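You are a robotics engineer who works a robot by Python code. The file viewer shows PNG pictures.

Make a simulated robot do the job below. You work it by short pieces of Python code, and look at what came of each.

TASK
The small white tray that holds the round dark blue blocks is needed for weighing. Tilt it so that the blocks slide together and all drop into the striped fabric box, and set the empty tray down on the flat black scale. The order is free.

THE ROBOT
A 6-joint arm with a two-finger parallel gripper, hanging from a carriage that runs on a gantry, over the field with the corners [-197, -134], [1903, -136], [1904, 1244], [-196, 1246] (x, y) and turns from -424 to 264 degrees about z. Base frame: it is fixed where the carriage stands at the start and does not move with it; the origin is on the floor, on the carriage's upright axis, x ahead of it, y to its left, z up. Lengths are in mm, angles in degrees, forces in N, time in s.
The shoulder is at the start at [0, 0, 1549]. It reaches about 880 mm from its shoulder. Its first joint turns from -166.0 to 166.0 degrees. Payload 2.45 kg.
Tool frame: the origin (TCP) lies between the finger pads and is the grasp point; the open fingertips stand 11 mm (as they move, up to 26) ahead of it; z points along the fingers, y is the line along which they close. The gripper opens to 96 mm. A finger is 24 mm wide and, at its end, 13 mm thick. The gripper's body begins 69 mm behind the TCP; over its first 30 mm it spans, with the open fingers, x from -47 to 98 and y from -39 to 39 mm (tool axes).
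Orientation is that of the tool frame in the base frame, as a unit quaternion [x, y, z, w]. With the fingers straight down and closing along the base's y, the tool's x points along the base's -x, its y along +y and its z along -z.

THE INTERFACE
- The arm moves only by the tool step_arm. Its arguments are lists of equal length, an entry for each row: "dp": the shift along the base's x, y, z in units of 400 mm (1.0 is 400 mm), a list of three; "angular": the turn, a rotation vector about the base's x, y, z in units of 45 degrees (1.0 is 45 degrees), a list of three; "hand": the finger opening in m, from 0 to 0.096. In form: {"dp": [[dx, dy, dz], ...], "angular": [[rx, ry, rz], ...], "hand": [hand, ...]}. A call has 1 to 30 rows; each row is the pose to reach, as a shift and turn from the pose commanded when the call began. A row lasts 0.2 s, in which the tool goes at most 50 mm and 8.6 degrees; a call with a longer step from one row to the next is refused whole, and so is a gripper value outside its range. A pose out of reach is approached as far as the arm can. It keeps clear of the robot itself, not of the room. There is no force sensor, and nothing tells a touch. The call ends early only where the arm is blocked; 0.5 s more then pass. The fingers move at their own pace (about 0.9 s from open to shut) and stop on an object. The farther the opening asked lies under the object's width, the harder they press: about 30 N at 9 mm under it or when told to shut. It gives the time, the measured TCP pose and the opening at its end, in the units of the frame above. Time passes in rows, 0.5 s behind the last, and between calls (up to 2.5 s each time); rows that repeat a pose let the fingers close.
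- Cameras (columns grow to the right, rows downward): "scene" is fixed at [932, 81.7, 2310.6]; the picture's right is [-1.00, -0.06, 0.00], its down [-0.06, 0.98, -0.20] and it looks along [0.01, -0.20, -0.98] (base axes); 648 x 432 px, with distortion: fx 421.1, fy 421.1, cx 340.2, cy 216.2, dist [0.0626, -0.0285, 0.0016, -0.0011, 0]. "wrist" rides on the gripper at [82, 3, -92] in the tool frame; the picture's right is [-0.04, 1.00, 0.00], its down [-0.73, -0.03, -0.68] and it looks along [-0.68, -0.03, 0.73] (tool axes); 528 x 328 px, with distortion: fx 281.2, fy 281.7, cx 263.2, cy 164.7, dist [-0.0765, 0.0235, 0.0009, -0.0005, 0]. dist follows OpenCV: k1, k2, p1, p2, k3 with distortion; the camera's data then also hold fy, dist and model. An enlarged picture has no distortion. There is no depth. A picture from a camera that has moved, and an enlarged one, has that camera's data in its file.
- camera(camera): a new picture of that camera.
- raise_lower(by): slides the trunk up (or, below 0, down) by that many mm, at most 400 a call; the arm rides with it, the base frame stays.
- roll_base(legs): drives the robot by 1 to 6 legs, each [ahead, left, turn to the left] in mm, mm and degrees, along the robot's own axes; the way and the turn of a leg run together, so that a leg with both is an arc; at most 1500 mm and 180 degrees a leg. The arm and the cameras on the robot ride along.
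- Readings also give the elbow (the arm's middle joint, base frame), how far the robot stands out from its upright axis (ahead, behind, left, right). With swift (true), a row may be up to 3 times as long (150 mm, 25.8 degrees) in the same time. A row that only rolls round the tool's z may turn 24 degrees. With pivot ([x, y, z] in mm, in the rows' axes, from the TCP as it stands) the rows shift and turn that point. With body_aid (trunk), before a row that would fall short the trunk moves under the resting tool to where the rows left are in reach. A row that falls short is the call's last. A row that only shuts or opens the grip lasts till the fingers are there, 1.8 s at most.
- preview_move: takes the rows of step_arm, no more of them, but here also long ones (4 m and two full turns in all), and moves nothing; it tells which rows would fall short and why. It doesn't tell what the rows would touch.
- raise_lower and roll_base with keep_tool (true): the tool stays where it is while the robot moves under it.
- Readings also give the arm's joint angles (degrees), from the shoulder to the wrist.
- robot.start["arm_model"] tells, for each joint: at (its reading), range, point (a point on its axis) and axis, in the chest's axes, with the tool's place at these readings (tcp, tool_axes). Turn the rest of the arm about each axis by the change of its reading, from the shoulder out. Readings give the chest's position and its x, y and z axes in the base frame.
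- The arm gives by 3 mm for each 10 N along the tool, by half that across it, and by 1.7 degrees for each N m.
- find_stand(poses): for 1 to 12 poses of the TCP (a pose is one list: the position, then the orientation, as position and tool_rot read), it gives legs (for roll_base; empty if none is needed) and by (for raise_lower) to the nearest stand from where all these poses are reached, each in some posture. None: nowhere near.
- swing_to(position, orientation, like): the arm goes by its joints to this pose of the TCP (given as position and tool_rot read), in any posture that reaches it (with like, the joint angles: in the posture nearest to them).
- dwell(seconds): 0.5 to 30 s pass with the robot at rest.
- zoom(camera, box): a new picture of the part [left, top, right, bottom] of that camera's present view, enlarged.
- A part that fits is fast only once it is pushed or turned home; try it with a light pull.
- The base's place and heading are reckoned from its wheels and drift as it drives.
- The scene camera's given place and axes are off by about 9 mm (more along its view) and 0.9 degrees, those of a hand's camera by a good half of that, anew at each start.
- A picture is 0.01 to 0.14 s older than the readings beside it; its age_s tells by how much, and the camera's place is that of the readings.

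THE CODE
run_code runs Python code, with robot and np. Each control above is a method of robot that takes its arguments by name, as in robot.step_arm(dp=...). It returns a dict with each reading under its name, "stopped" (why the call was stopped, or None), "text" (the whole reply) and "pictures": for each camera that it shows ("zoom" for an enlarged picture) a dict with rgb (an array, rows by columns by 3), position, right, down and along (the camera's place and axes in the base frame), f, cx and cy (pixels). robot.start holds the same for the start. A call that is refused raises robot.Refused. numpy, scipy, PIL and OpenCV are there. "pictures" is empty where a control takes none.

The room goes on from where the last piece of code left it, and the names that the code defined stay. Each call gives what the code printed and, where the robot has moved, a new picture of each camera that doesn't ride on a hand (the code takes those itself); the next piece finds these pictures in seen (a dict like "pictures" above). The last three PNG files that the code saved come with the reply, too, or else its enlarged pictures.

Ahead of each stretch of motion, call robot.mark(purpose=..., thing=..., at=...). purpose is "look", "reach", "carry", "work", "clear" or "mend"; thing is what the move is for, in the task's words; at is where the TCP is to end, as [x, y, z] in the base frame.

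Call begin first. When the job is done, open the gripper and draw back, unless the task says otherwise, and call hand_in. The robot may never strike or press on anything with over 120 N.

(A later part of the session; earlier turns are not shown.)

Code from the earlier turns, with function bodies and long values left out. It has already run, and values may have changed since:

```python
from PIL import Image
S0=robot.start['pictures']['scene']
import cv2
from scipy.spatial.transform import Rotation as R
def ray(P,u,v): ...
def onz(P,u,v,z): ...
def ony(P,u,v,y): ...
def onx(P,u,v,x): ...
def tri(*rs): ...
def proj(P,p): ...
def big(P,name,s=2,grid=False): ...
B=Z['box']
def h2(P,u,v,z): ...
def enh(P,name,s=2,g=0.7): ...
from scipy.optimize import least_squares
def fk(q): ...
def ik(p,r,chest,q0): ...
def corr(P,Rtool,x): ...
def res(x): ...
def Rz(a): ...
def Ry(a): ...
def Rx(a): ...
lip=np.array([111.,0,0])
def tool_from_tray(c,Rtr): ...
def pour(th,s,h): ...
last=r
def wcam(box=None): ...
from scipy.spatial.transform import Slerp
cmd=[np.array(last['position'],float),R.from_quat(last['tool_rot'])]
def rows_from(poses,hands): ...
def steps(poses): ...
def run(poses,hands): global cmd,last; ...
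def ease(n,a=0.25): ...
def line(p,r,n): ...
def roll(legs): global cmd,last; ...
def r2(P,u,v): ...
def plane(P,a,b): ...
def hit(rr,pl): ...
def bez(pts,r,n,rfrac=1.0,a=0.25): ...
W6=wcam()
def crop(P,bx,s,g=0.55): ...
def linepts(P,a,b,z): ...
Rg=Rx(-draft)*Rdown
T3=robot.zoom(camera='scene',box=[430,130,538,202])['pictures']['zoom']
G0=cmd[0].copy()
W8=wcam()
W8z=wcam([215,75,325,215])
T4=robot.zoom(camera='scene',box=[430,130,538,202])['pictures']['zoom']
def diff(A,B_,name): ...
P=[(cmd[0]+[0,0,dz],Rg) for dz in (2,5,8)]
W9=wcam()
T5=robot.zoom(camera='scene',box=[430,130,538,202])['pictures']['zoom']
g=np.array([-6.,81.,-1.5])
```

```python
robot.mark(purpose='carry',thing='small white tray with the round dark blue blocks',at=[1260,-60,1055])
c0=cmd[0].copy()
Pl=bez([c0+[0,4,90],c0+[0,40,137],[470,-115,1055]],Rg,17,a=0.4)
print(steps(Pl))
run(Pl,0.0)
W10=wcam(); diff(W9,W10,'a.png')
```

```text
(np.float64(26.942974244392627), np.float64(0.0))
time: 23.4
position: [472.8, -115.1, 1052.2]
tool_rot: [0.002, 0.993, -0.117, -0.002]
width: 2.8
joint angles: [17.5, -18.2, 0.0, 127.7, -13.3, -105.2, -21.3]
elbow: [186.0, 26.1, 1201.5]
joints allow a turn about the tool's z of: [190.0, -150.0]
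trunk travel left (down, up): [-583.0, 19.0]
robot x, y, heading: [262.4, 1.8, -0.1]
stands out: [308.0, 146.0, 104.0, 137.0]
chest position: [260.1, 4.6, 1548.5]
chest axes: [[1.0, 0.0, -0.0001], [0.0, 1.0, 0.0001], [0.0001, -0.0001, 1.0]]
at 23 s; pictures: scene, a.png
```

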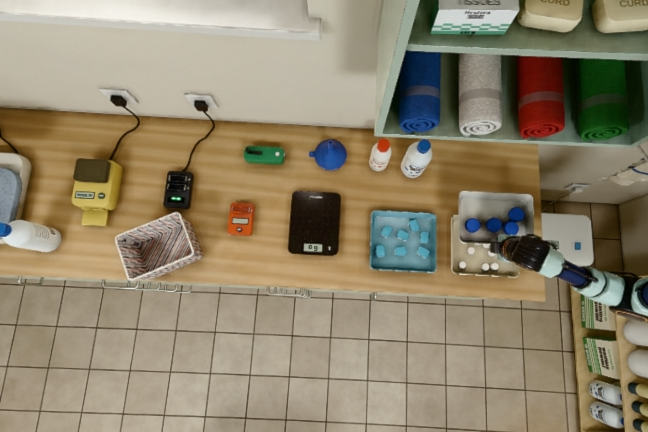

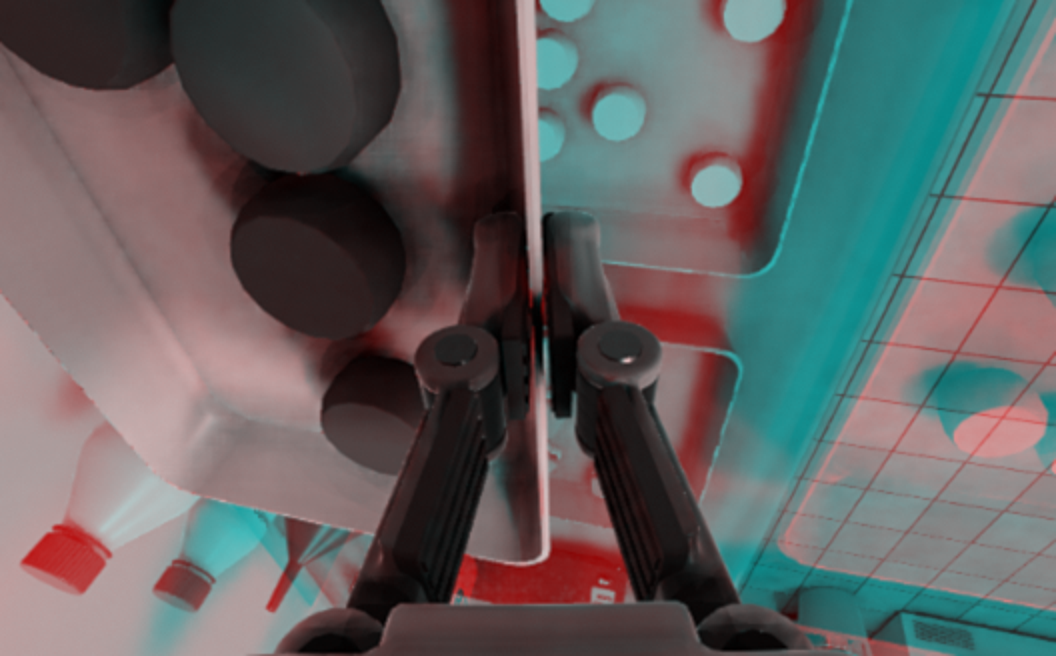

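```python
TA=robot.zoom(camera='scene',box=[440,175,560,255])['pictures']['zoom']; poseA=(np.array(last['position']),R.from_quat(last['tool_rot']))
roll([[790,55,0]])
W11=wcam(); enh(W11,'a.png',2,0.7)
TB=robot.zoom(camera='scene',box=[90,150,330,310])['pictures']['zoom']; big(TB,'b.png'); big(TA,'c.png')
poseB=(np.array(last['position']),R.from_quat(last['tool_rot']))
```

```text
time: 27.7
position: [1260.6, -57.9, 1052.6]
tool_rot: [0.001, 0.993, -0.117, -0.002]
width: 2.8
joint angles: [17.4, -18.4, 0.0, 127.7, -13.3, -105.1, -21.2]
elbow: [977.3, 83.9, 1201.5]
trunk travel left (down, up): [-583.0, 19.0]
robot x, y, heading: [1056.3, 55.6, 0.1]
stands out: [308.0, 146.0, 104.0, 137.0]
chest position: [1049.8, 59.3, 1549.4]
chest axes: [[1.0, 0.0015, -0.0001], [-0.0015, 1.0, 0.0001], [0.0001, -0.0001, 1.0]]
at 28 s; pictures: scene, a.png, b.png, c.png
```

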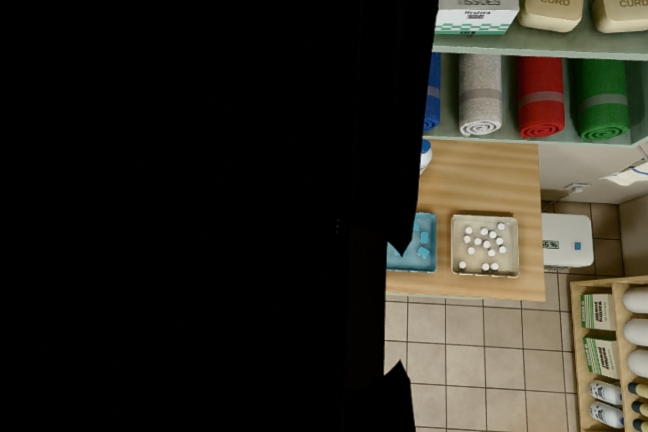

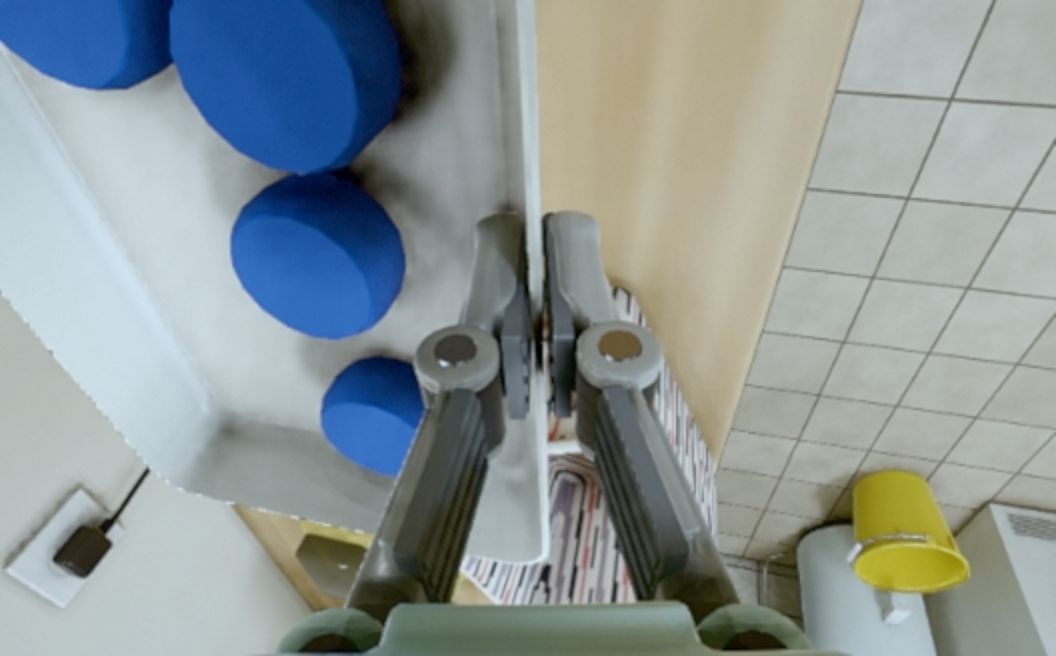

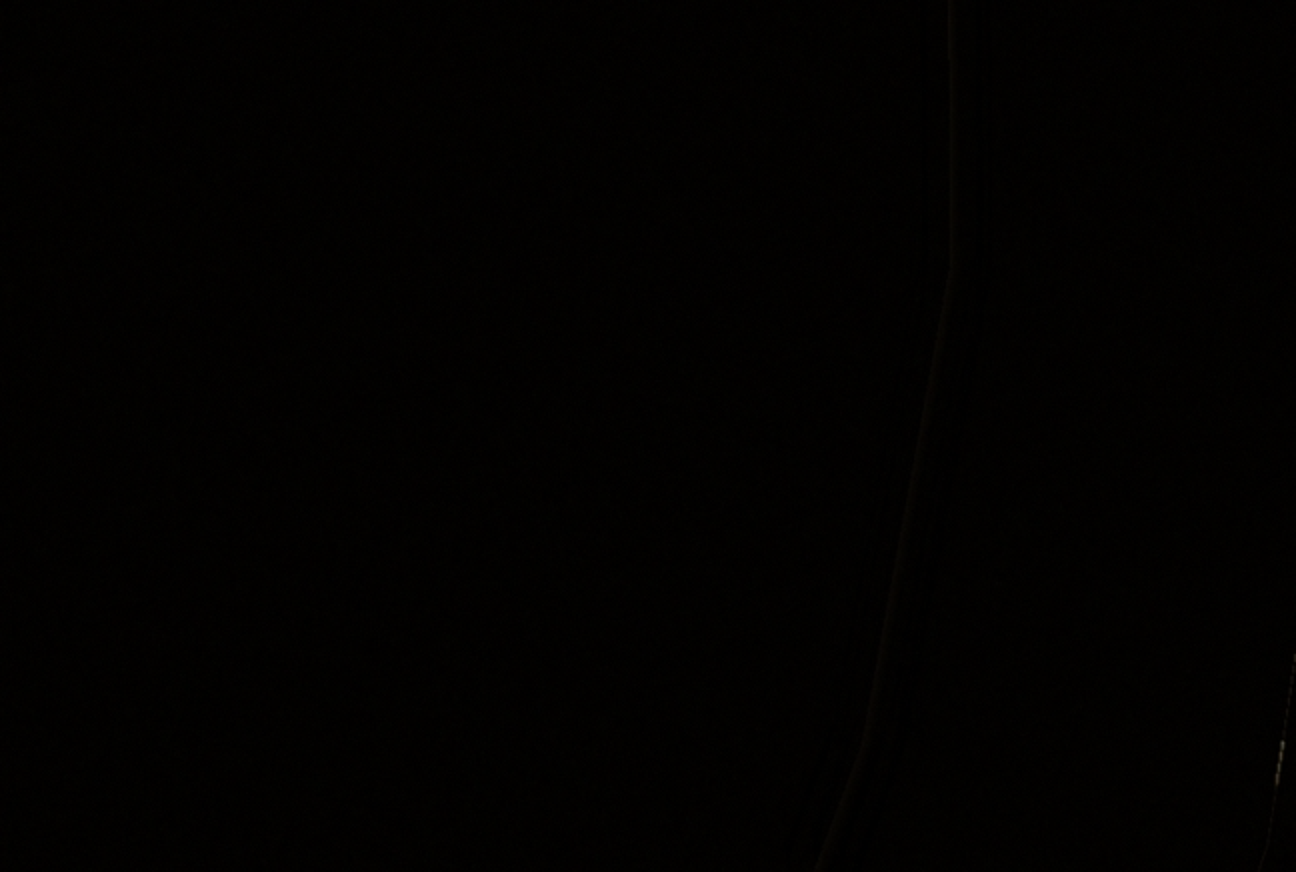

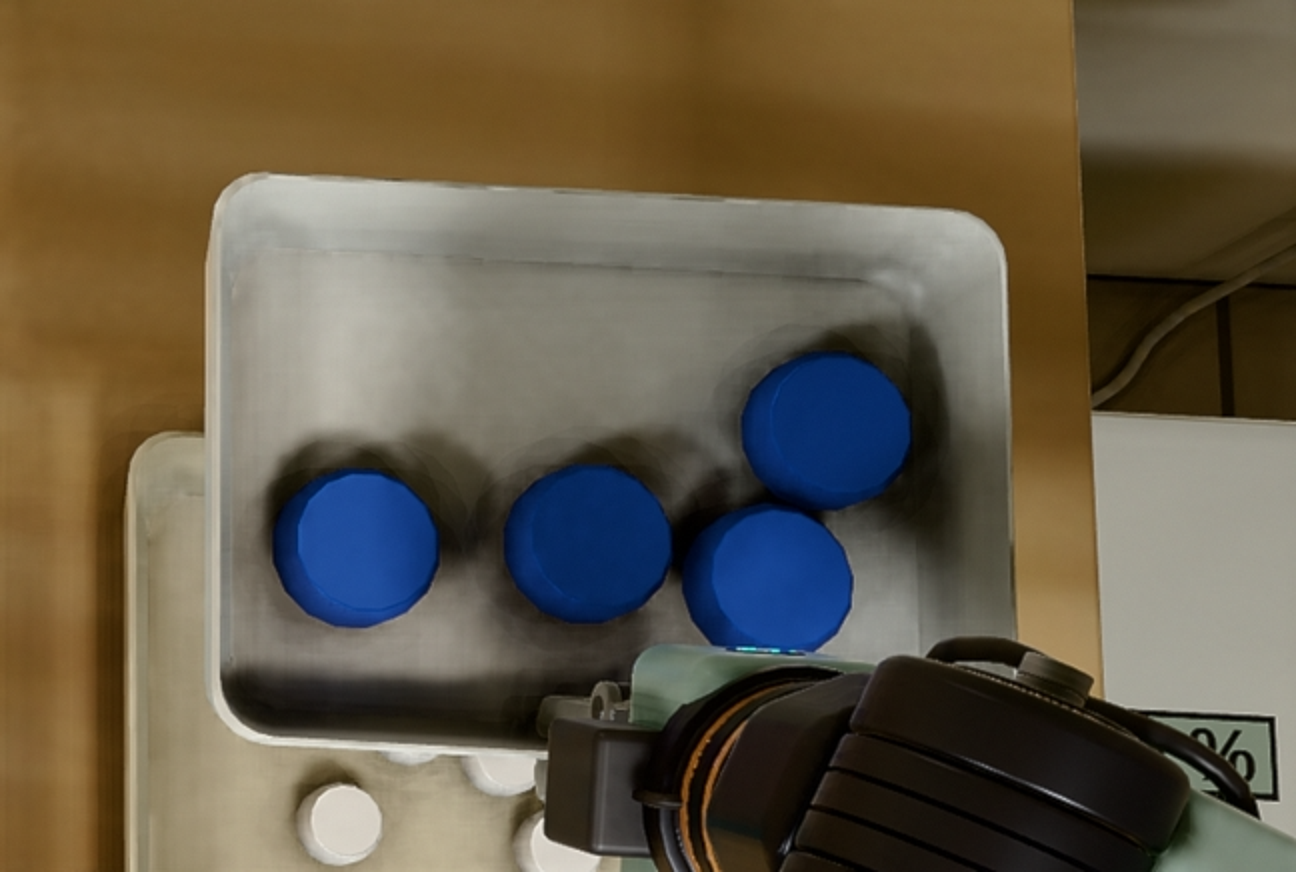

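```python
Wa=wcam([215,200,375,310]); enh(Wa,'a.png',2,0.85)
Wb=wcam([270,125,410,255]); enh(Wb,'b.png',2,0.85)
Wc=wcam([0,220,190,320]); enh(Wc,'c.png',2,0.85)
def boxpts(c,ang,h,L=211,Wd=154,tap=8,zt=862):
    a=Rz(ang).apply([1,0,0]);n=Rz(ang).apply([0,1,0])
    top=[np.r_[c,zt+h]+a*L/2*i+n*Wd/2*j for i,j in ((-1,-1),(-1,1),(1,1),(1,-1))]
    bot=[np.r_[c,zt]+a*(L/2-tap)*i+n*(Wd/2-tap)*j for i,j in ((-1,-1),(-1,1),(1,1),(1,-1))]
    return top,bot
tp,bt=boxpts([1522,-56],27.1,122)
print([ (proj(W11,p)*2).round() for p in tp],[ (proj(W11,p)*2).round() for p in bt])
```

```text
[array([383., 477.]), array([627., 447.]), array([748., 642.]), array([547., 634.])] [array([466., 344.]), array([642., 298.]), array([731., 480.]), array([579., 495.])]
at 28 s; pictures: a.png, b.png, c.png
```

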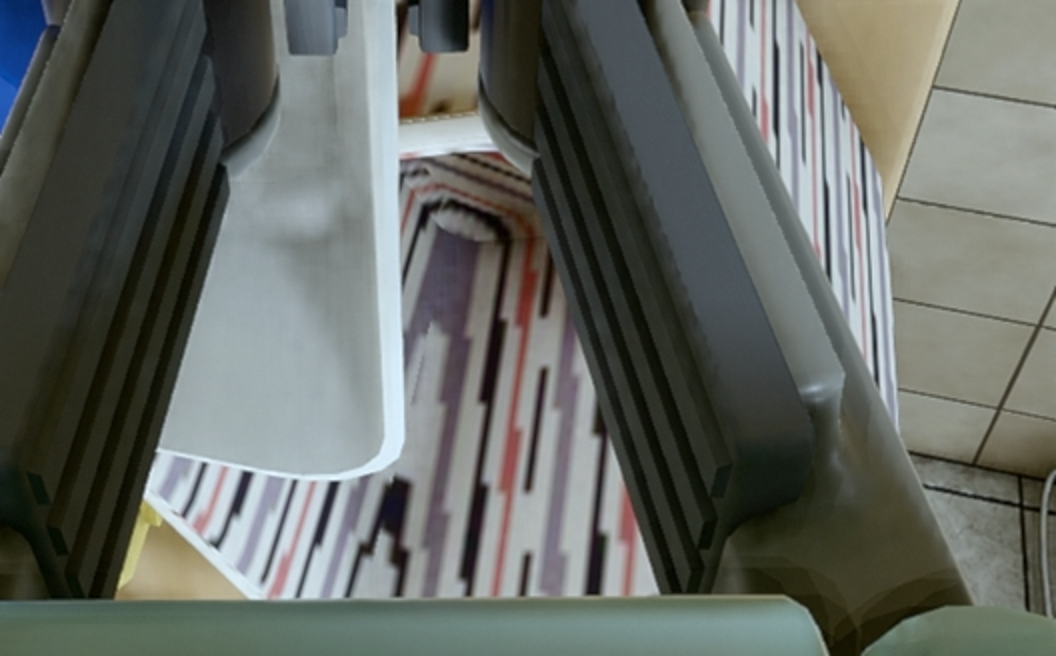

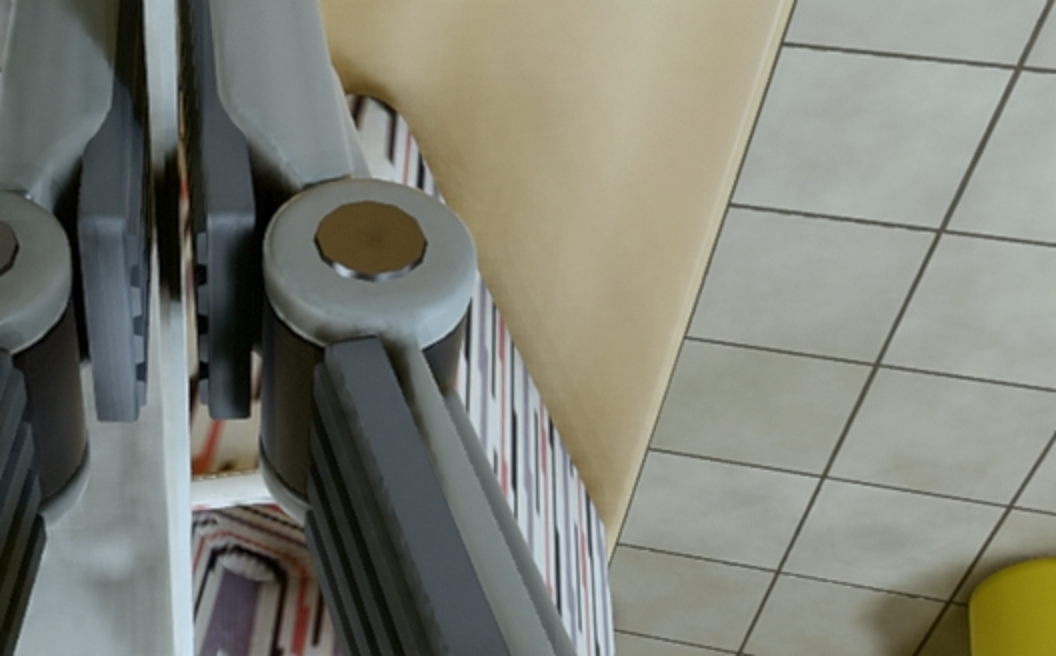

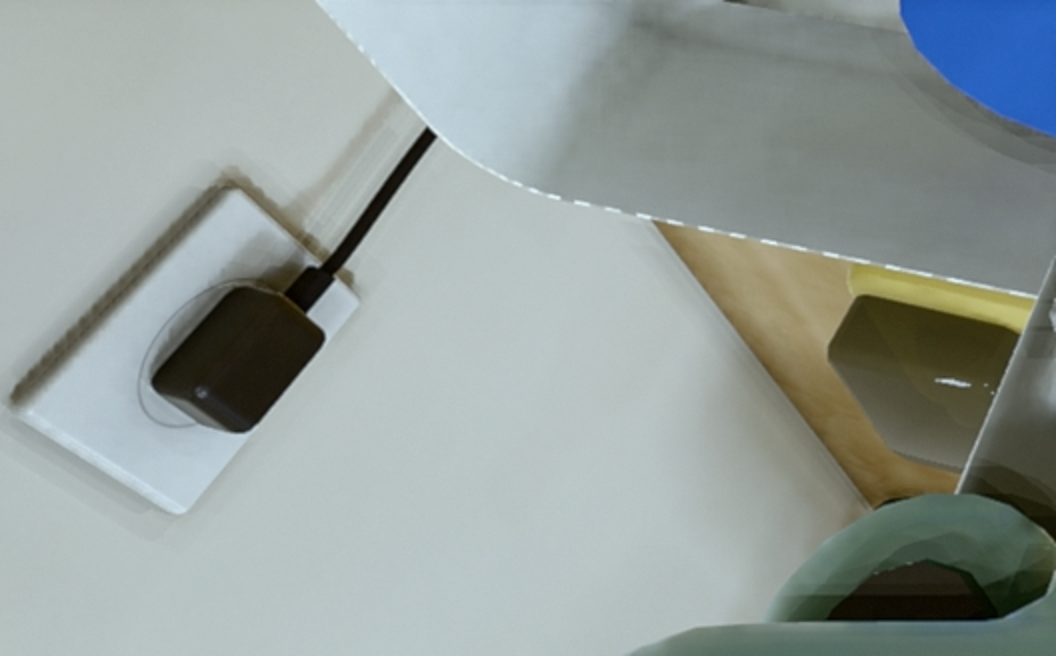

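```python
def rl(P,uv,p,dirn,off=np.zeros(3)):
    o,d=r2(P,*uv); o=o+off; n=np.cross(d,dirn); n/=np.linalg.norm(n); return (p-o)@n
def rp(P,uv,p,off=np.zeros(3)):
    o,d=r2(P,*uv); o=o+off; v=p-o; return list(v-d*(v@d))
def resb(x):
    cx,cy,ang,h,L,Wd,tap,zt,dx,dy,yf=x
    a=Rz(ang).apply([1,0,0]);n=Rz(ang).apply([0,1,0]);c=np.array([cx,cy,0]);up=np.array([0,0,1.]);off=np.array([dx,dy,5.])
    top=c+up*(zt+h-3); bot=c+up*(zt+2); o=[]
    for uv in ((400,140),(485,133)): o.append(rl(Wa,uv,top-a*(L/2-3),n))
    for uv in ((152,493),(258,595)): o.append(rl(Wa,uv,top-n*(Wd/2-3),a))
    for uv in ((425,160),(600,515)): o.append(rl(Wb,uv,bot+n*(Wd/2-tap),a))
    o.append(rl(Wb,(352,95),bot-a*(L/2-tap),n)/2)
    # scene: rim centre lines
    for uv in ((270,333),(770,133)): o.append(rl(B,uv,top-n*(Wd/2-3),a,off))
    for uv in ((420,755),(920,547)): o.append(rl(B,uv,top+n*(Wd/2-3),a,off))
    for uv in ((843,170),(952,470)): o.append(rl(B,uv,top-a*(L/2-3),n,off))
    for uv in ((232,410),(335,715)): o.append(rl(B,uv,top+a*(L/2-3),n,off))
    for uv in ((945,240),(1045,520)): o.append(rl(B,uv,bot-a*(L/2-tap),n,off))
    for uv in ((1020,575),(590,757)): o.append(rl(B,uv,bot+n*(Wd/2-tap),a,off))
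    fl_=bot+up*2+a*(L/2-tap-11)-n*(Wd/2-tap-11)
    o+=[v/3 for v in rp(Wa,(458,222),fl_)]+[v/3 for v in rp(B,(445,432),fl_,off)]
    ex=np.array([1.,0,0])
    for uv in ((780,0),(606,520)): o.append(rl(Wb,uv,np.array([0,yf,zt]),ex)/2)
    for uv in ((20,748),(1280,808)): o.append(rl(B,uv,np.array([0,yf,zt]),ex,off)/2)
    o.append((zt-862)/2)
    return np.array(o)
s=least_squares(resb,[1522,-56,27,122,211,154,8,862,0,0,20]); print(s.x.round(1)); print(s.fun.round(1))
J=s.jac; print(np.sqrt(np.diag(np.linalg.inv(J.T@J))).round(1))
print('wall',h2(Wc,655,222,862).round(),h2(Wc,872,510,862).round())
# printer lid corner
print('lid',tri(r2(Wc,828,352),ray(S0,110,160)),tri(r2(Wc,890,455),ray(S0,76,159)))
# tray seen by the scene camera while carried
zr=poseA[0][2]+1.5
ta=np.array([h2(TA,u,v,zr) for u,v in [(206,171),(1006,211),(1019,779),(206,738)]]); print(ta.round(1),ta.mean(0).round(1),poseA[0]-g)
```

```text
[1509.3  -67.2   26.7  131.5  212.5  156.    10.1  861.8  -13.4  -11.4
   33.8]
[-0.3 -0.9  0.2  0.1  0.7  0.3  0.2 -0.1  0.6 -0.5 -0.8  1.2  1.6 -0.4
  0.6 -0.8 -1.3 -0.4  0.7  0.4  1.2  0.4 -1.6  0.2 -0.8 -0.4 -1.4  2.6
 -0.9 -0.1]
[2.  0.8 0.2 1.5 1.  1.  0.7 1.7 1.5 0.8 1.1]
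wall [1835. -542.  862.] [2204. -541.  862.]
lid (array([1724.6, -343.8,  945.4]), [7.0, 7.0]) (array([1833.9, -346.8,  942.7]), [13.8, 13.8])
[[ 590.4 -275.2 1053.7]
 [ 365.8 -277.6 1053.7]
 [ 366.6 -116.6 1053.7]
 [ 589.3 -114.  1053.7]] [ 478.  -195.9 1053.7] [ 478.8 -196.1 1053.7]
at 28 s; pictures: none, as the robot has not moved
```

```python
boxc=np.array([1509.,-67,993]); ba=26.7; d=Rz(ba+90).apply([1,0,0])
for z in (1130,1160,1190): print('side box',z,(poseA[1].inv().apply(h2(TA,548,790,z)-poseA[0])).round())
def tray_now(): 
    Rtr=cmd[1]*Rg.inv(); return cmd[0]-Rtr.apply(g),Rtr
c0,R0=tray_now()
R1=Rz(ba+90); c1=boxc+d*(-30)+[0,0,63]-R1.apply(lip)
sl=Slerp([0,1],R.concatenate([R0,R1]))
P=[tool_from_tray(c0+(c1-c0)*s_,sl(min(s_,1.))) for s_ in ease(22,0.3)]
print(steps(P),P[-1][0].round())
def chk(P,every=3):
    q=last['joint angles']; ch=np.array(last['chest position']); mx=0; worst=0
    for i,(p,r_) in enumerate(P):
        q2,e=ik(p,r_,ch,q); mx=max(mx,np.abs(q2-q).max()); worst=max(worst,e); q=q2
        if i%every==0 or i==len(P)-1: print(i,p.round(),q.round(),round(e,1))
    print('largest joint step',round(mx,1),'worst',round(worst,1)); return worst
if chk(P)<1:
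    robot.mark(purpose='carry',thing='small white tray, to the striped fabric box',at=P[-1][0].round().tolist())
    run(P,0.0)
    W12=wcam(); 
    im=np.ascontiguousarray(cv2.resize(W12['rgb'],None,fx=2,fy=2,interpolation=cv2.INTER_CUBIC))
    def drawbox(im,Pc,s=2):
        tp,bt=boxpts(boxc[:2],ba,131,212.5,156,10)
        for A,col in ((tp,(0,255,0)),(bt,(255,0,255))):
            for i in range(4):
                for t in np.linspace(0,1,25):
                    p=A[i]+(A[(i+1)%4]-A[i])*t
                    if (p-Pc['position'])@Pc['along']>30:
                        u,v=(proj(Pc,p)+.5)*s-.5
                        if abs(u)<3000 and abs(v)<3000: cv2.circle(im,(int(u),int(v)),2,col,-1)
    drawbox(im,W12); Image.fromarray(im).save('a.png')
```

```text
side box 1130 [-49.   2. -81.]
side box 1160 [ -59.   -0. -111.]
side box 1190 [ -69.   -3. -141.]
(np.float64(25.122073503571997), np.float64(7.5586326225950575)) [1503. -235. 1054.]
0 [1259.  -58. 1055.] [  18.  -19.    0.  129.  -13. -105.  -22.] 0.0
3 [1269.  -64. 1055.] [  19.  -18.    0.  128.  -12. -103.  -32.] 0.0
6 [1295.  -83. 1055.] [  24.  -15.    0.  126.   -8. -100.  -54.] 0.0
9 [1332. -116. 1055.] [ 31.  -8.   0. 120.  -2. -98. -82.] 0.0
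12 [1379. -156. 1055.] [  36.    2.    0.  109.    4.  -98. -108.] 0.0
15 [1438. -198. 1055.] [  38.   15.    0.   92.    9.  -97. -132.] 0.0
18 [1486. -226. 1055.] [  38.   26.    0.   75.   12.  -94. -148.] 0.0
21 [1503. -235. 1054.] [  38.   30.    0.   68.   12.  -92. -154.] 0.0
largest joint step 9.3 worst 0.0
time: 32.6
position: [1506.5, -234.5, 1051.1]
tool_rot: [0.844, -0.523, 0.064, -0.096]
width: 2.8
joint angles: [37.6, 30.4, 0.0, 67.3, 11.7, -91.4, -152.9]
elbow: [1218.2, -70.3, 1261.4]
joints allow a turn about the tool's z of: [320.0, -10.0]
trunk travel left (down, up): [-583.0, 19.0]
robot x, y, heading: [1056.7, 55.6, 0.1]
stands out: [487.0, 97.0, 104.0, 408.0]
chest position: [1050.0, 59.3, 1549.4]
chest axes: [[1.0, 0.0015, -0.0002], [-0.0015, 1.0, 0.0001], [0.0002, -0.0001, 1.0]]
at 33 s; pictures: scene, a.png
```

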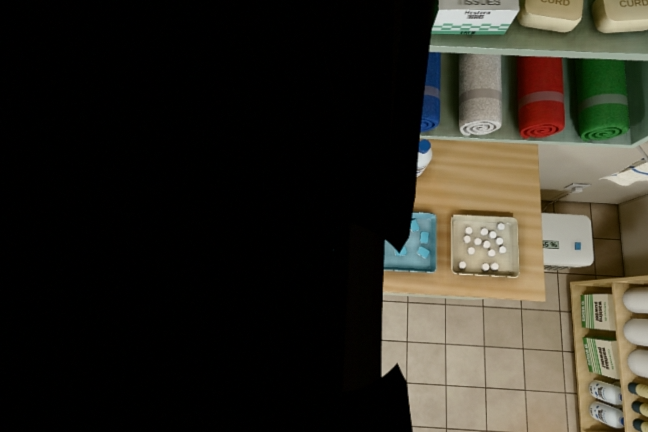

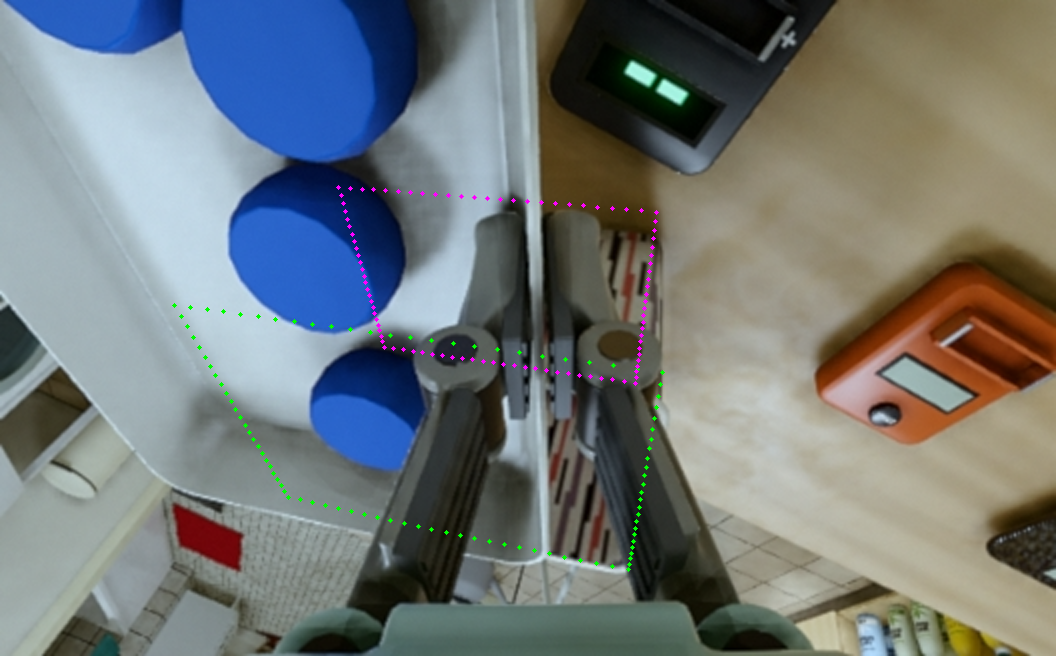

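```python
Wd_=wcam([255,95,375,200]); enh(Wd_,'a.png',2,0.8)
We=wcam([245,190,375,305]); enh(We,'b.png',2,0.8)
diff(W11,W12,'c.png')
```

```text
at 33 s; pictures: a.png, b.png, c.png
```

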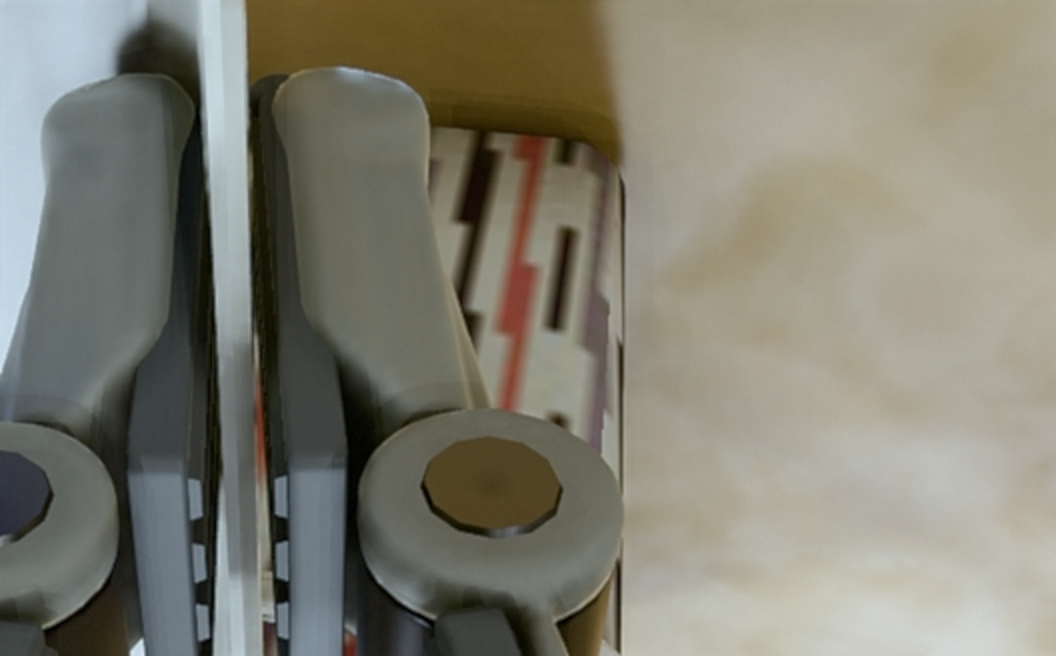

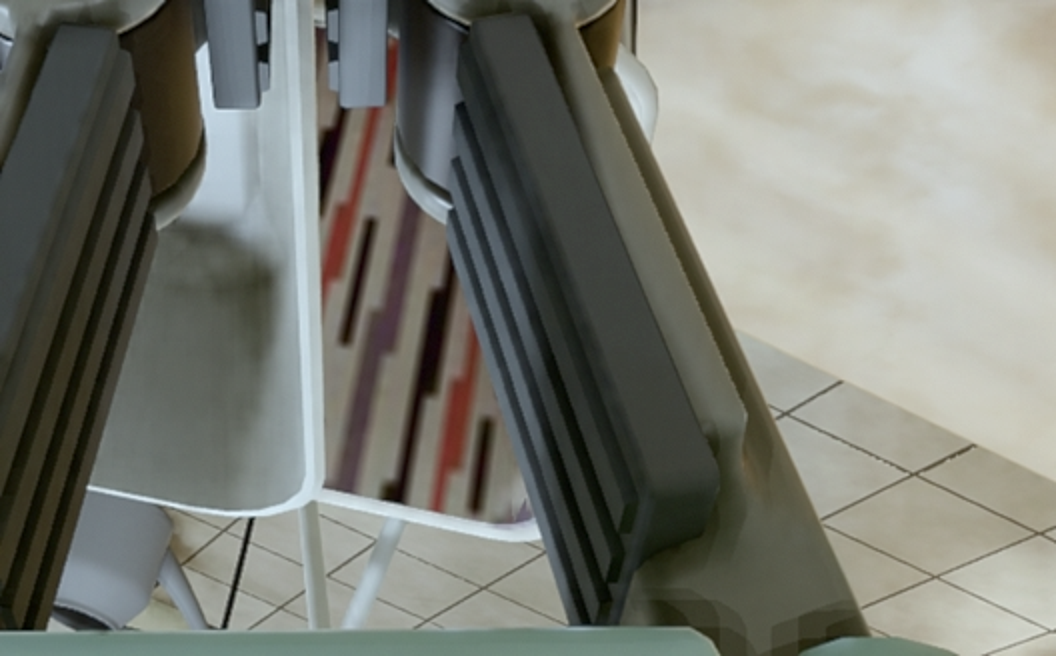

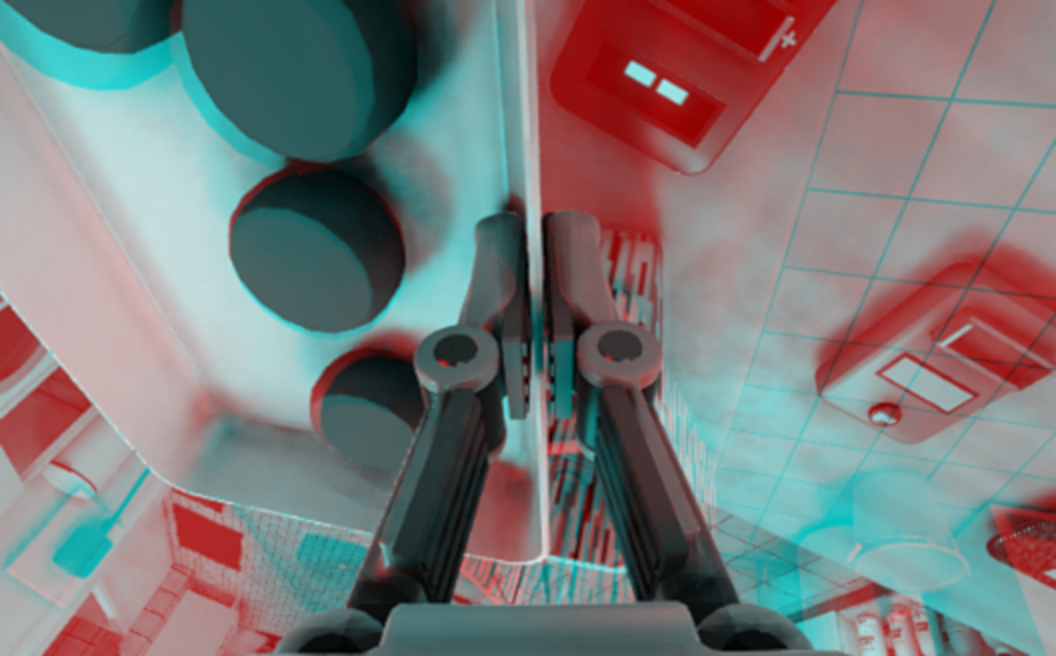

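```python
def resb2(x):
    cx,cy,ang,h,L,Wd,tap,zt,dx,dy,yf=x
    a=Rz(ang).apply([1,0,0]);n=Rz(ang).apply([0,1,0]);c=np.array([cx,cy,0]);up=np.array([0,0,1.])
    top=c+up*(zt+h-3); bot=c+up*(zt+2); o=[]
    for uv in ((440,127),(565,138)): o.append(rl(Wd_,uv,bot-n*(Wd/2-tap),a))
    for uv in ((330,499),(480,529)): o.append(rl(We,uv,top+n*(Wd/2-3),a))
    o.append(rl(We,(320,15),top-n*(Wd/2-3),a))
    o.append(rl(We,(655,130),top-a*(L/2),n))
    o.append(rl(Wd_,(624,220),bot-a*(L/2-tap),n))
    for uv in ((740,331),(1050,484)): o.append(rl(We,uv,np.array([0,yf,zt]),np.array([1.,0,0]))/2)
    return np.r_[resb(x),o]
print('before',resb2(s.x)[-9:].round(1))
s2=least_squares(resb2,s.x); print(s2.x.round(1)); print(s2.fun.round(1))
```

```text
before [11.3 11.3  6.   5.7 10.9  6.1  7.1  1.   1.4]
[1500.6  -65.    26.5  131.4  211.9  152.9   10.9  867.1  -19.3  -10.4
   33.3]
[-0.5 -1.   0.8  0.9 -0.9 -0.7 -0.6 -1.7 -1.6  0.3 -0.6  0.8  1.5 -0.6
  0.8 -0.5 -0.6  0.5  2.1  0.2  1.9 -0.  -2.2  0.8 -1.1 -0.8 -1.8  3.4
 -0.   2.6  1.3  1.2 -0.6 -1.   1.9 -1.   1.2 -0.9 -0.5]
at 33 s; pictures: none, as the robot has not moved
```

```python
boxc=np.array([1503.,-64,997]); ba=26.6; d=Rz(ba+90).apply([1,0,0]); av=Rz(ba).apply([1,0,0])
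def hh(th): t=np.radians(th); return 18+np.logaddexp(0,(36*np.cos(t)-8*np.sin(t))/4)*4+4*max(0,1-th/60)
rate=np.interp(np.arange(30),[0,2,9,12,16,19,27,29],[1,3.6,3.6,6,6,3.6,3.2,1]); ths=np.cumsum(rate)*113/rate.sum()
c0,R0=tray_now(); L0=c0+R0.apply(lip); off=L0-(boxc+d*(-30)+[0,0,hh(0)]); print('offset',off.round(1))
P=[]
for th in ths:
    p,r_=pour(th,-30,hh(th)); P.append((p+off*max(0,1-th/25),r_))
print(ths.round(),steps(P))
# clearance of hand and tray to the box (as a solid shell)
hand=np.array([(x,y,z) for x in (-50,0,50,98) for y in (-42,0,42) for z in (-69,-85,-100)]+[(x,y,z) for x in (-70,) for y in (-22,22) for z in (-80,-110,-150)]+[(r_*np.cos(t),r_*np.sin(t),z) for z,r_ in ((-120,50),(-160,50),(-190,60),(-222,68),(-260,60)) for t in np.linspace(0,6.28,12)])
def clear(p,r_):
    q=p+r_.apply(hand)-boxc; e=np.c_[np.abs(q@av)-107,np.abs(q@d)-78,q[:,2]]
    return np.linalg.norm(np.maximum(e,0),axis=1).min().round(),(q[:,2].min()+boxc[2]).round()
print([clear(*P[i]) for i in (0,10,20,25,29)])
w_=chk(P,5)
if w_<1 and min(clear(*x)[0] for x in P)>10:
    robot.mark(purpose='work',thing='tilt the small white tray so that the blocks drop into the striped fabric box',at=P[-1][0].round().tolist())
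    run(P,0.0)
    W13=wcam(); enh(W13,'a.png',2,0.8)
```

```text
offset [ 6. -3.  1.]
[  1.   3.   7.  10.  14.  17.  21.  24.  28.  32.  36.  41.  47.  53.
  59.  65.  70.  76.  80.  83.  87.  90.  94.  97. 100. 104. 107. 110.
 112. 113.] (np.float64(11.182246399929053), np.float64(5.895652173913052))
[(np.float64(121.0), np.float64(1113.0)), (np.float64(130.0), np.float64(1126.0)), (np.float64(70.0), np.float64(1067.0)), (np.float64(39.0), np.float64(1013.0)), (np.float64(22.0), np.float64(970.0))]
0 [1502. -235. 1056.] [  38.   29.    0.   70.   12.  -92. -153.] 0.0
5 [1496. -228. 1084.] [  34.   19.    0.   90.    4.  -87. -152.] 0.0
10 [1487. -213. 1108.] [  29.    8.    0.  104.   -8.  -75. -150.] 0.0
15 [1467. -173. 1129.] [  16.   -7.    0.  109.  -41.  -48. -129.] 0.0
20 [1447. -134. 1133.] [  5. -13.   0. 100. -89. -44. -88.] 0.0
25 [1432. -104. 1129.] [  -0.  -12.    0.   87. -118.  -57.  -64.] 0.0
29 [1424.  -87. 1123.] [  -2.  -10.    0.   76. -129.  -67.  -56.] 0.0
largest joint step 11.4 worst 0.0
time: 39.0
position: [1427.6, -87.2, 1120.1]
tool_rot: [0.518, -0.205, 0.74, 0.376]
width: 3.2
joint angles: [-1.3, -9.2, 0.0, 75.0, -129.9, -67.3, -54.6]
elbow: [1032.9, 56.9, 1194.0]
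joints allow a turn about the tool's z of: [220.0, -110.0]
trunk travel left (down, up): [-583.0, 19.0]
robot x, y, heading: [1056.7, 55.6, 0.1]
stands out: [405.0, 94.0, 104.0, 179.0]
chest position: [1050.1, 59.2, 1549.4]
chest axes: [[1.0, 0.0015, -0.0001], [-0.0015, 1.0, 0.0], [0.0001, 0.0, 1.0]]
at 39 s; pictures: scene, a.png
```

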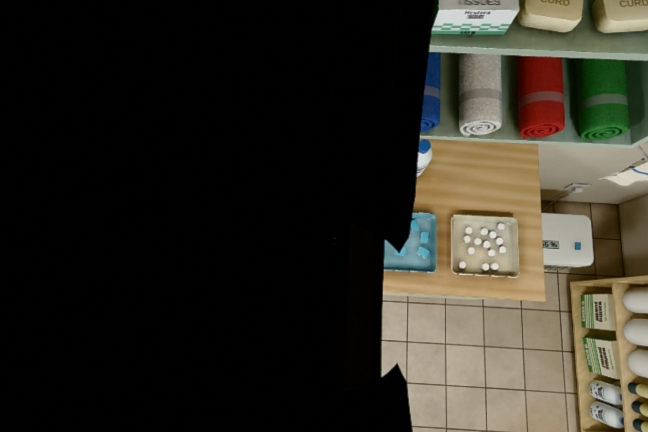

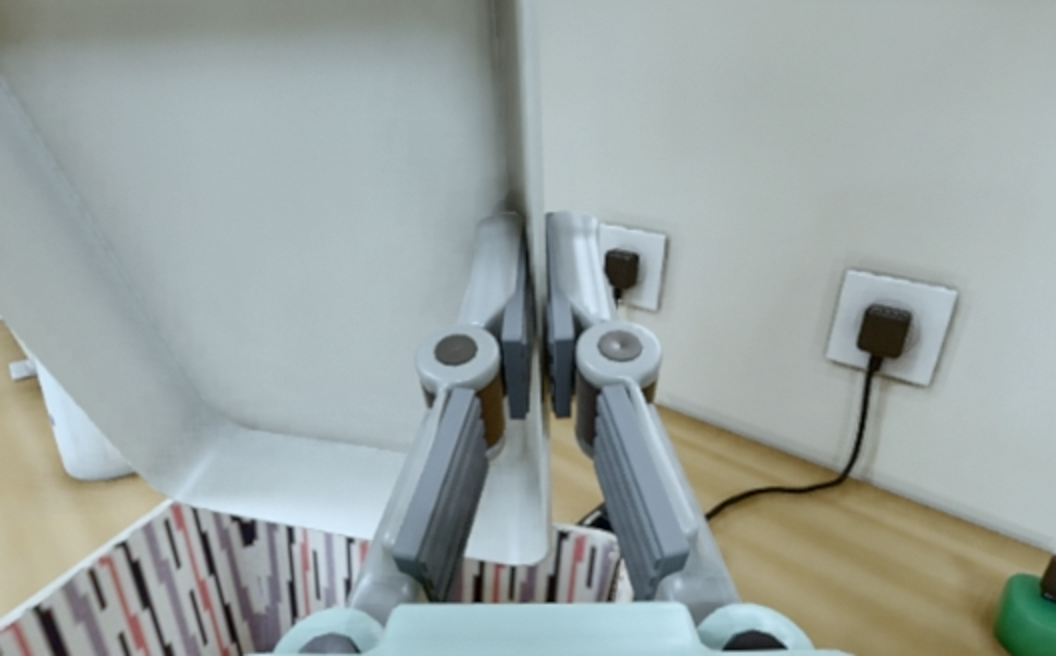

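```python
trayp=np.array([(111*i,81*j,0) for i in (-1,1) for j in (-1,1)]+[(103*i,73*j,-36) for i in (-1,1) for j in (-1,1)],float)
def traylow(p,r_):
    Rtr=r_*Rg.inv(); return (p+Rtr.apply(trayp-g))[:,2].min()
P=bez([cmd[0]+[0,-5,45],[1428,-125,1125],[1428,-130,1075]],Rg,25,a=0.22)
print(steps(P),[round(traylow(*x)) for x in P],[clear(*x)[0] for x in P[::3]])
w_=chk(P,3)
```

```text
(np.float64(5.17745079259709), np.float64(7.4841353056144095)) [1015, 1016, 1017, 1020, 1023, 1029, 1033, 1035, 1036, 1037, 1038, 1036, 1035, 1035, 1035, 1035, 1036, 1037, 1038, 1039, 1039, 1040, 1040, 1040, 1040] [np.float64(23.0), np.float64(34.0), np.float64(60.0), np.float64(74.0), np.float64(89.0), np.float64(104.0), np.float64(121.0), np.float64(132.0), np.float64(135.0)]
0 [1424.  -88. 1124.] [  -2.  -10.    0.   76. -128.  -68.  -56.] 0.0
3 [1424.  -89. 1131.] [  -6.   -8.    0.   79. -118.  -73.  -58.] 0.0
6 [1425.  -97. 1142.] [ -10.   -3.    0.   84. -100.  -83.  -60.] 0.0
9 [1426. -109. 1134.] [ -8.   2.   0.  87. -85. -91. -55.] 0.0
12 [1427. -117. 1121.] [ -4.   7.   0.  90. -69. -98. -50.] 0.0
15 [1428. -123. 1107.] [   2.   10.    0.   94.  -53. -103.  -43.] 0.0
18 [1428. -127. 1092.] [  10.   12.    0.   98.  -35. -107.  -35.] 0.0
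21 [1428. -130. 1079.] [  17.   12.    0.  100.  -19. -107.  -27.] 0.0
24 [1428. -130. 1075.] [  20.   12.    0.  101.  -13. -107.  -24.] 0.0
largest joint step 6.4 worst 0.0
at 39 s; pictures: none, as the robot has not moved
```

```python
robot.mark(purpose='carry',thing='empty white tray, to the flat black scale',at=[1022,-130,920])
run(P,0.0)
W14=wcam(); enh(W14,'a.png',2,0.8)
if not last['stopped']:
    roll([[-407,0,0]])
    W15=wcam(); enh(W15,'b.png',2,0.8)
    B2=robot.zoom(camera='scene',box=[100,200,220,290])['pictures']['zoom']; big(B2,'c.png')
```

```text
time: 44.3
position: [1431.2, -130.2, 1072.2]
tool_rot: [0.003, 0.993, -0.116, -0.001]
width: 2.8
joint angles: [20.1, 12.0, 0.0, 99.4, -13.0, -106.5, -24.0]
elbow: [1152.2, 21.8, 1211.1]
joints allow a turn about the tool's z of: [190.0, -140.0]
trunk travel left (down, up): [-583.0, 19.0]
robot x, y, heading: [1056.7, 55.6, 0.1]
stands out: [431.0, 94.0, 104.0, 210.0]
chest position: [1050.1, 59.2, 1549.4]
chest axes: [[1.0, 0.0015, -0.0001], [-0.0015, 1.0, 0.0], [0.0001, 0.0, 1.0]]
time: 46.9
position: [1024.6, -129.3, 1070.8]
tool_rot: [0.001, 0.993, -0.116, -0.001]
width: 2.8
joint angles: [20.1, 12.1, 0.0, 99.3, -13.1, -106.5, -24.0]
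elbow: [743.1, 22.5, 1210.1]
trunk travel left (down, up): [-583.0, 19.0]
robot x, y, heading: [643.6, 57.6, 0.3]
stands out: [431.0, 94.0, 104.0, 209.0]
chest position: [642.9, 59.1, 1548.6]
chest axes: [[1.0, 0.0051, 0.0], [-0.0051, 1.0, 0.0], [0.0, 0.0, 1.0]]
at 47 s; pictures: scene, a.png, b.png, c.png
```

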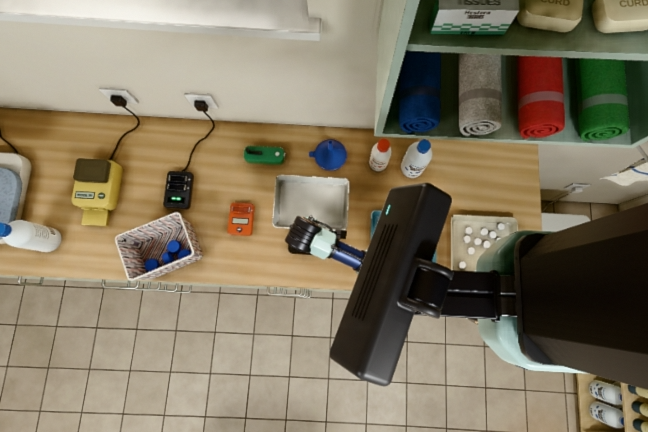

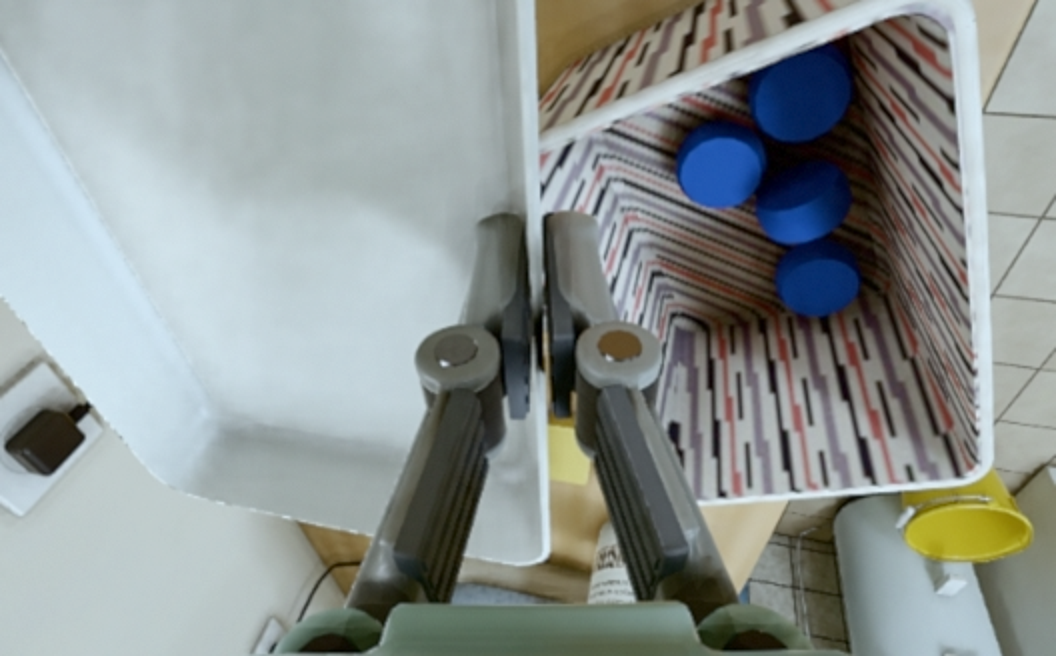

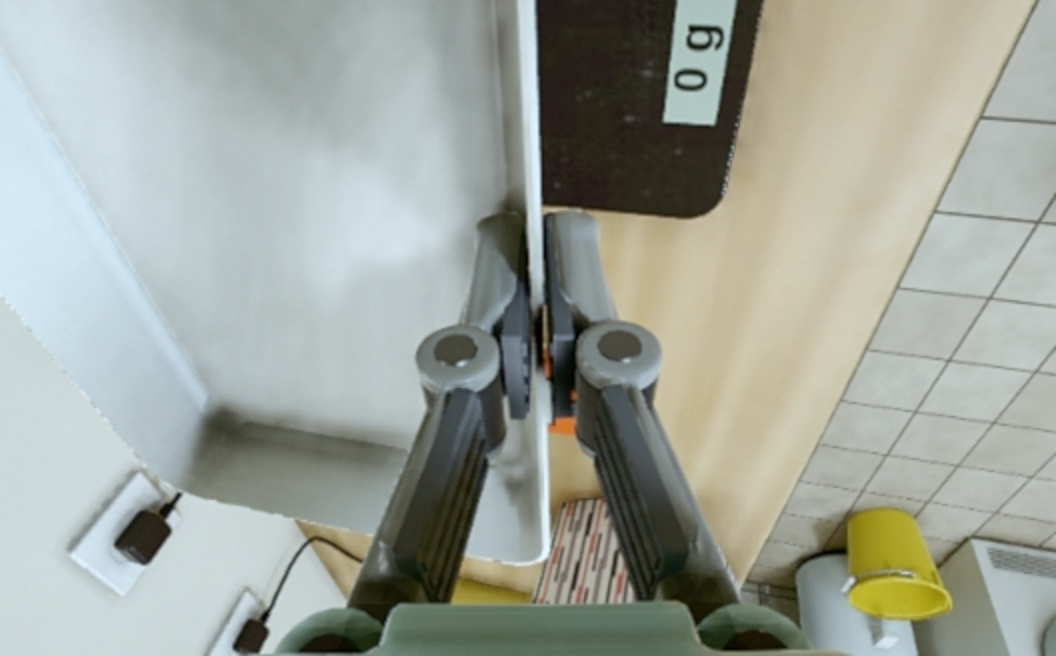

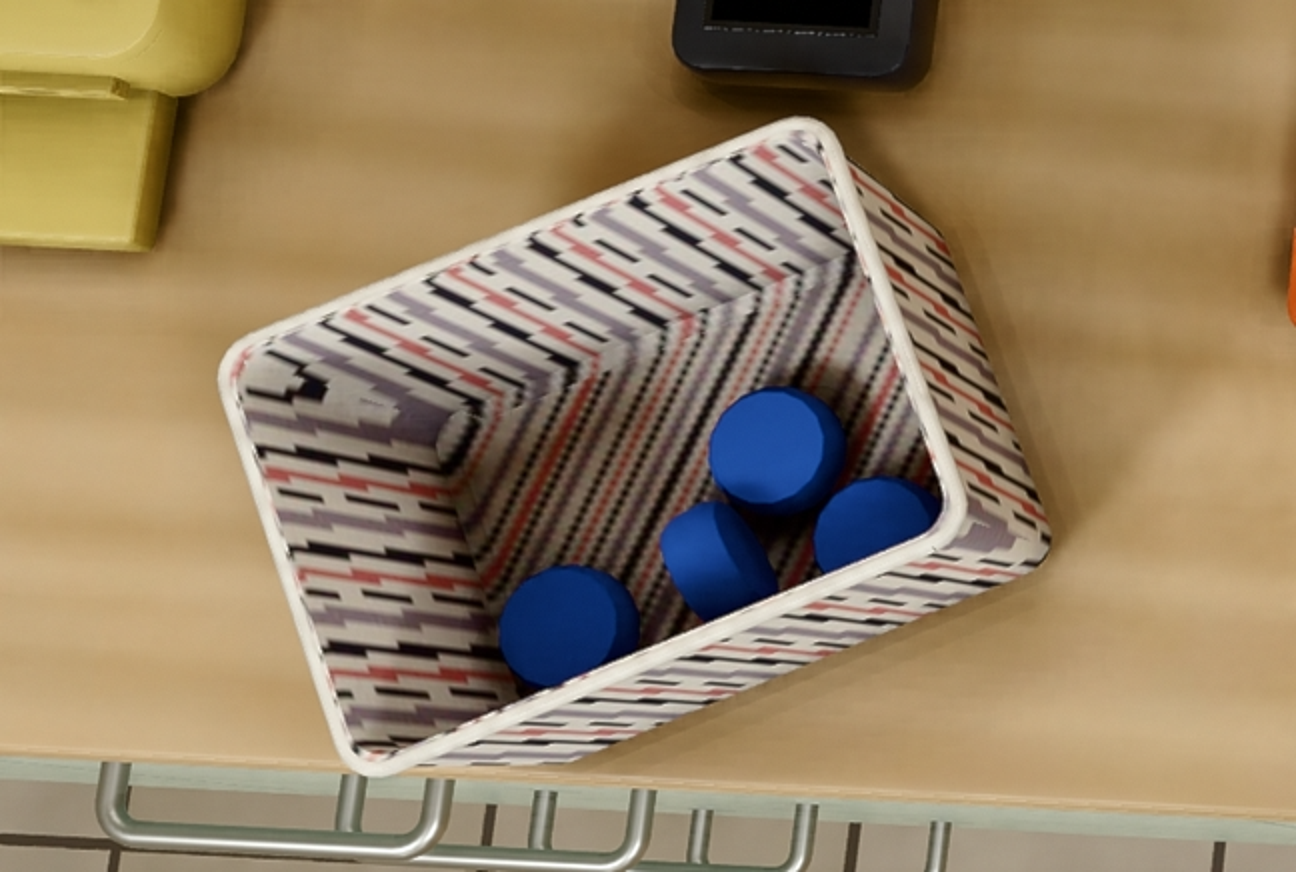

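```python
Ws=wcam([255,0,415,120]); enh(Ws,'a.png',2,0.6)
TC=robot.zoom(camera='scene',box=[260,175,380,265])['pictures']['zoom']; big(TC,'b.png')
o=Image.new('RGB',(1300,900))
o.paste(crop(W12,(478,235,528,305),10,0.6),(0,0)); o.paste(crop(W6,(220,255,320,305),8,0.6),(500,0)); o.paste(crop(W10,(220,255,330,305),7,0.6),(500,420)); o.save('c.png')
```

```text
at 47 s; pictures: a.png, b.png, c.png
```

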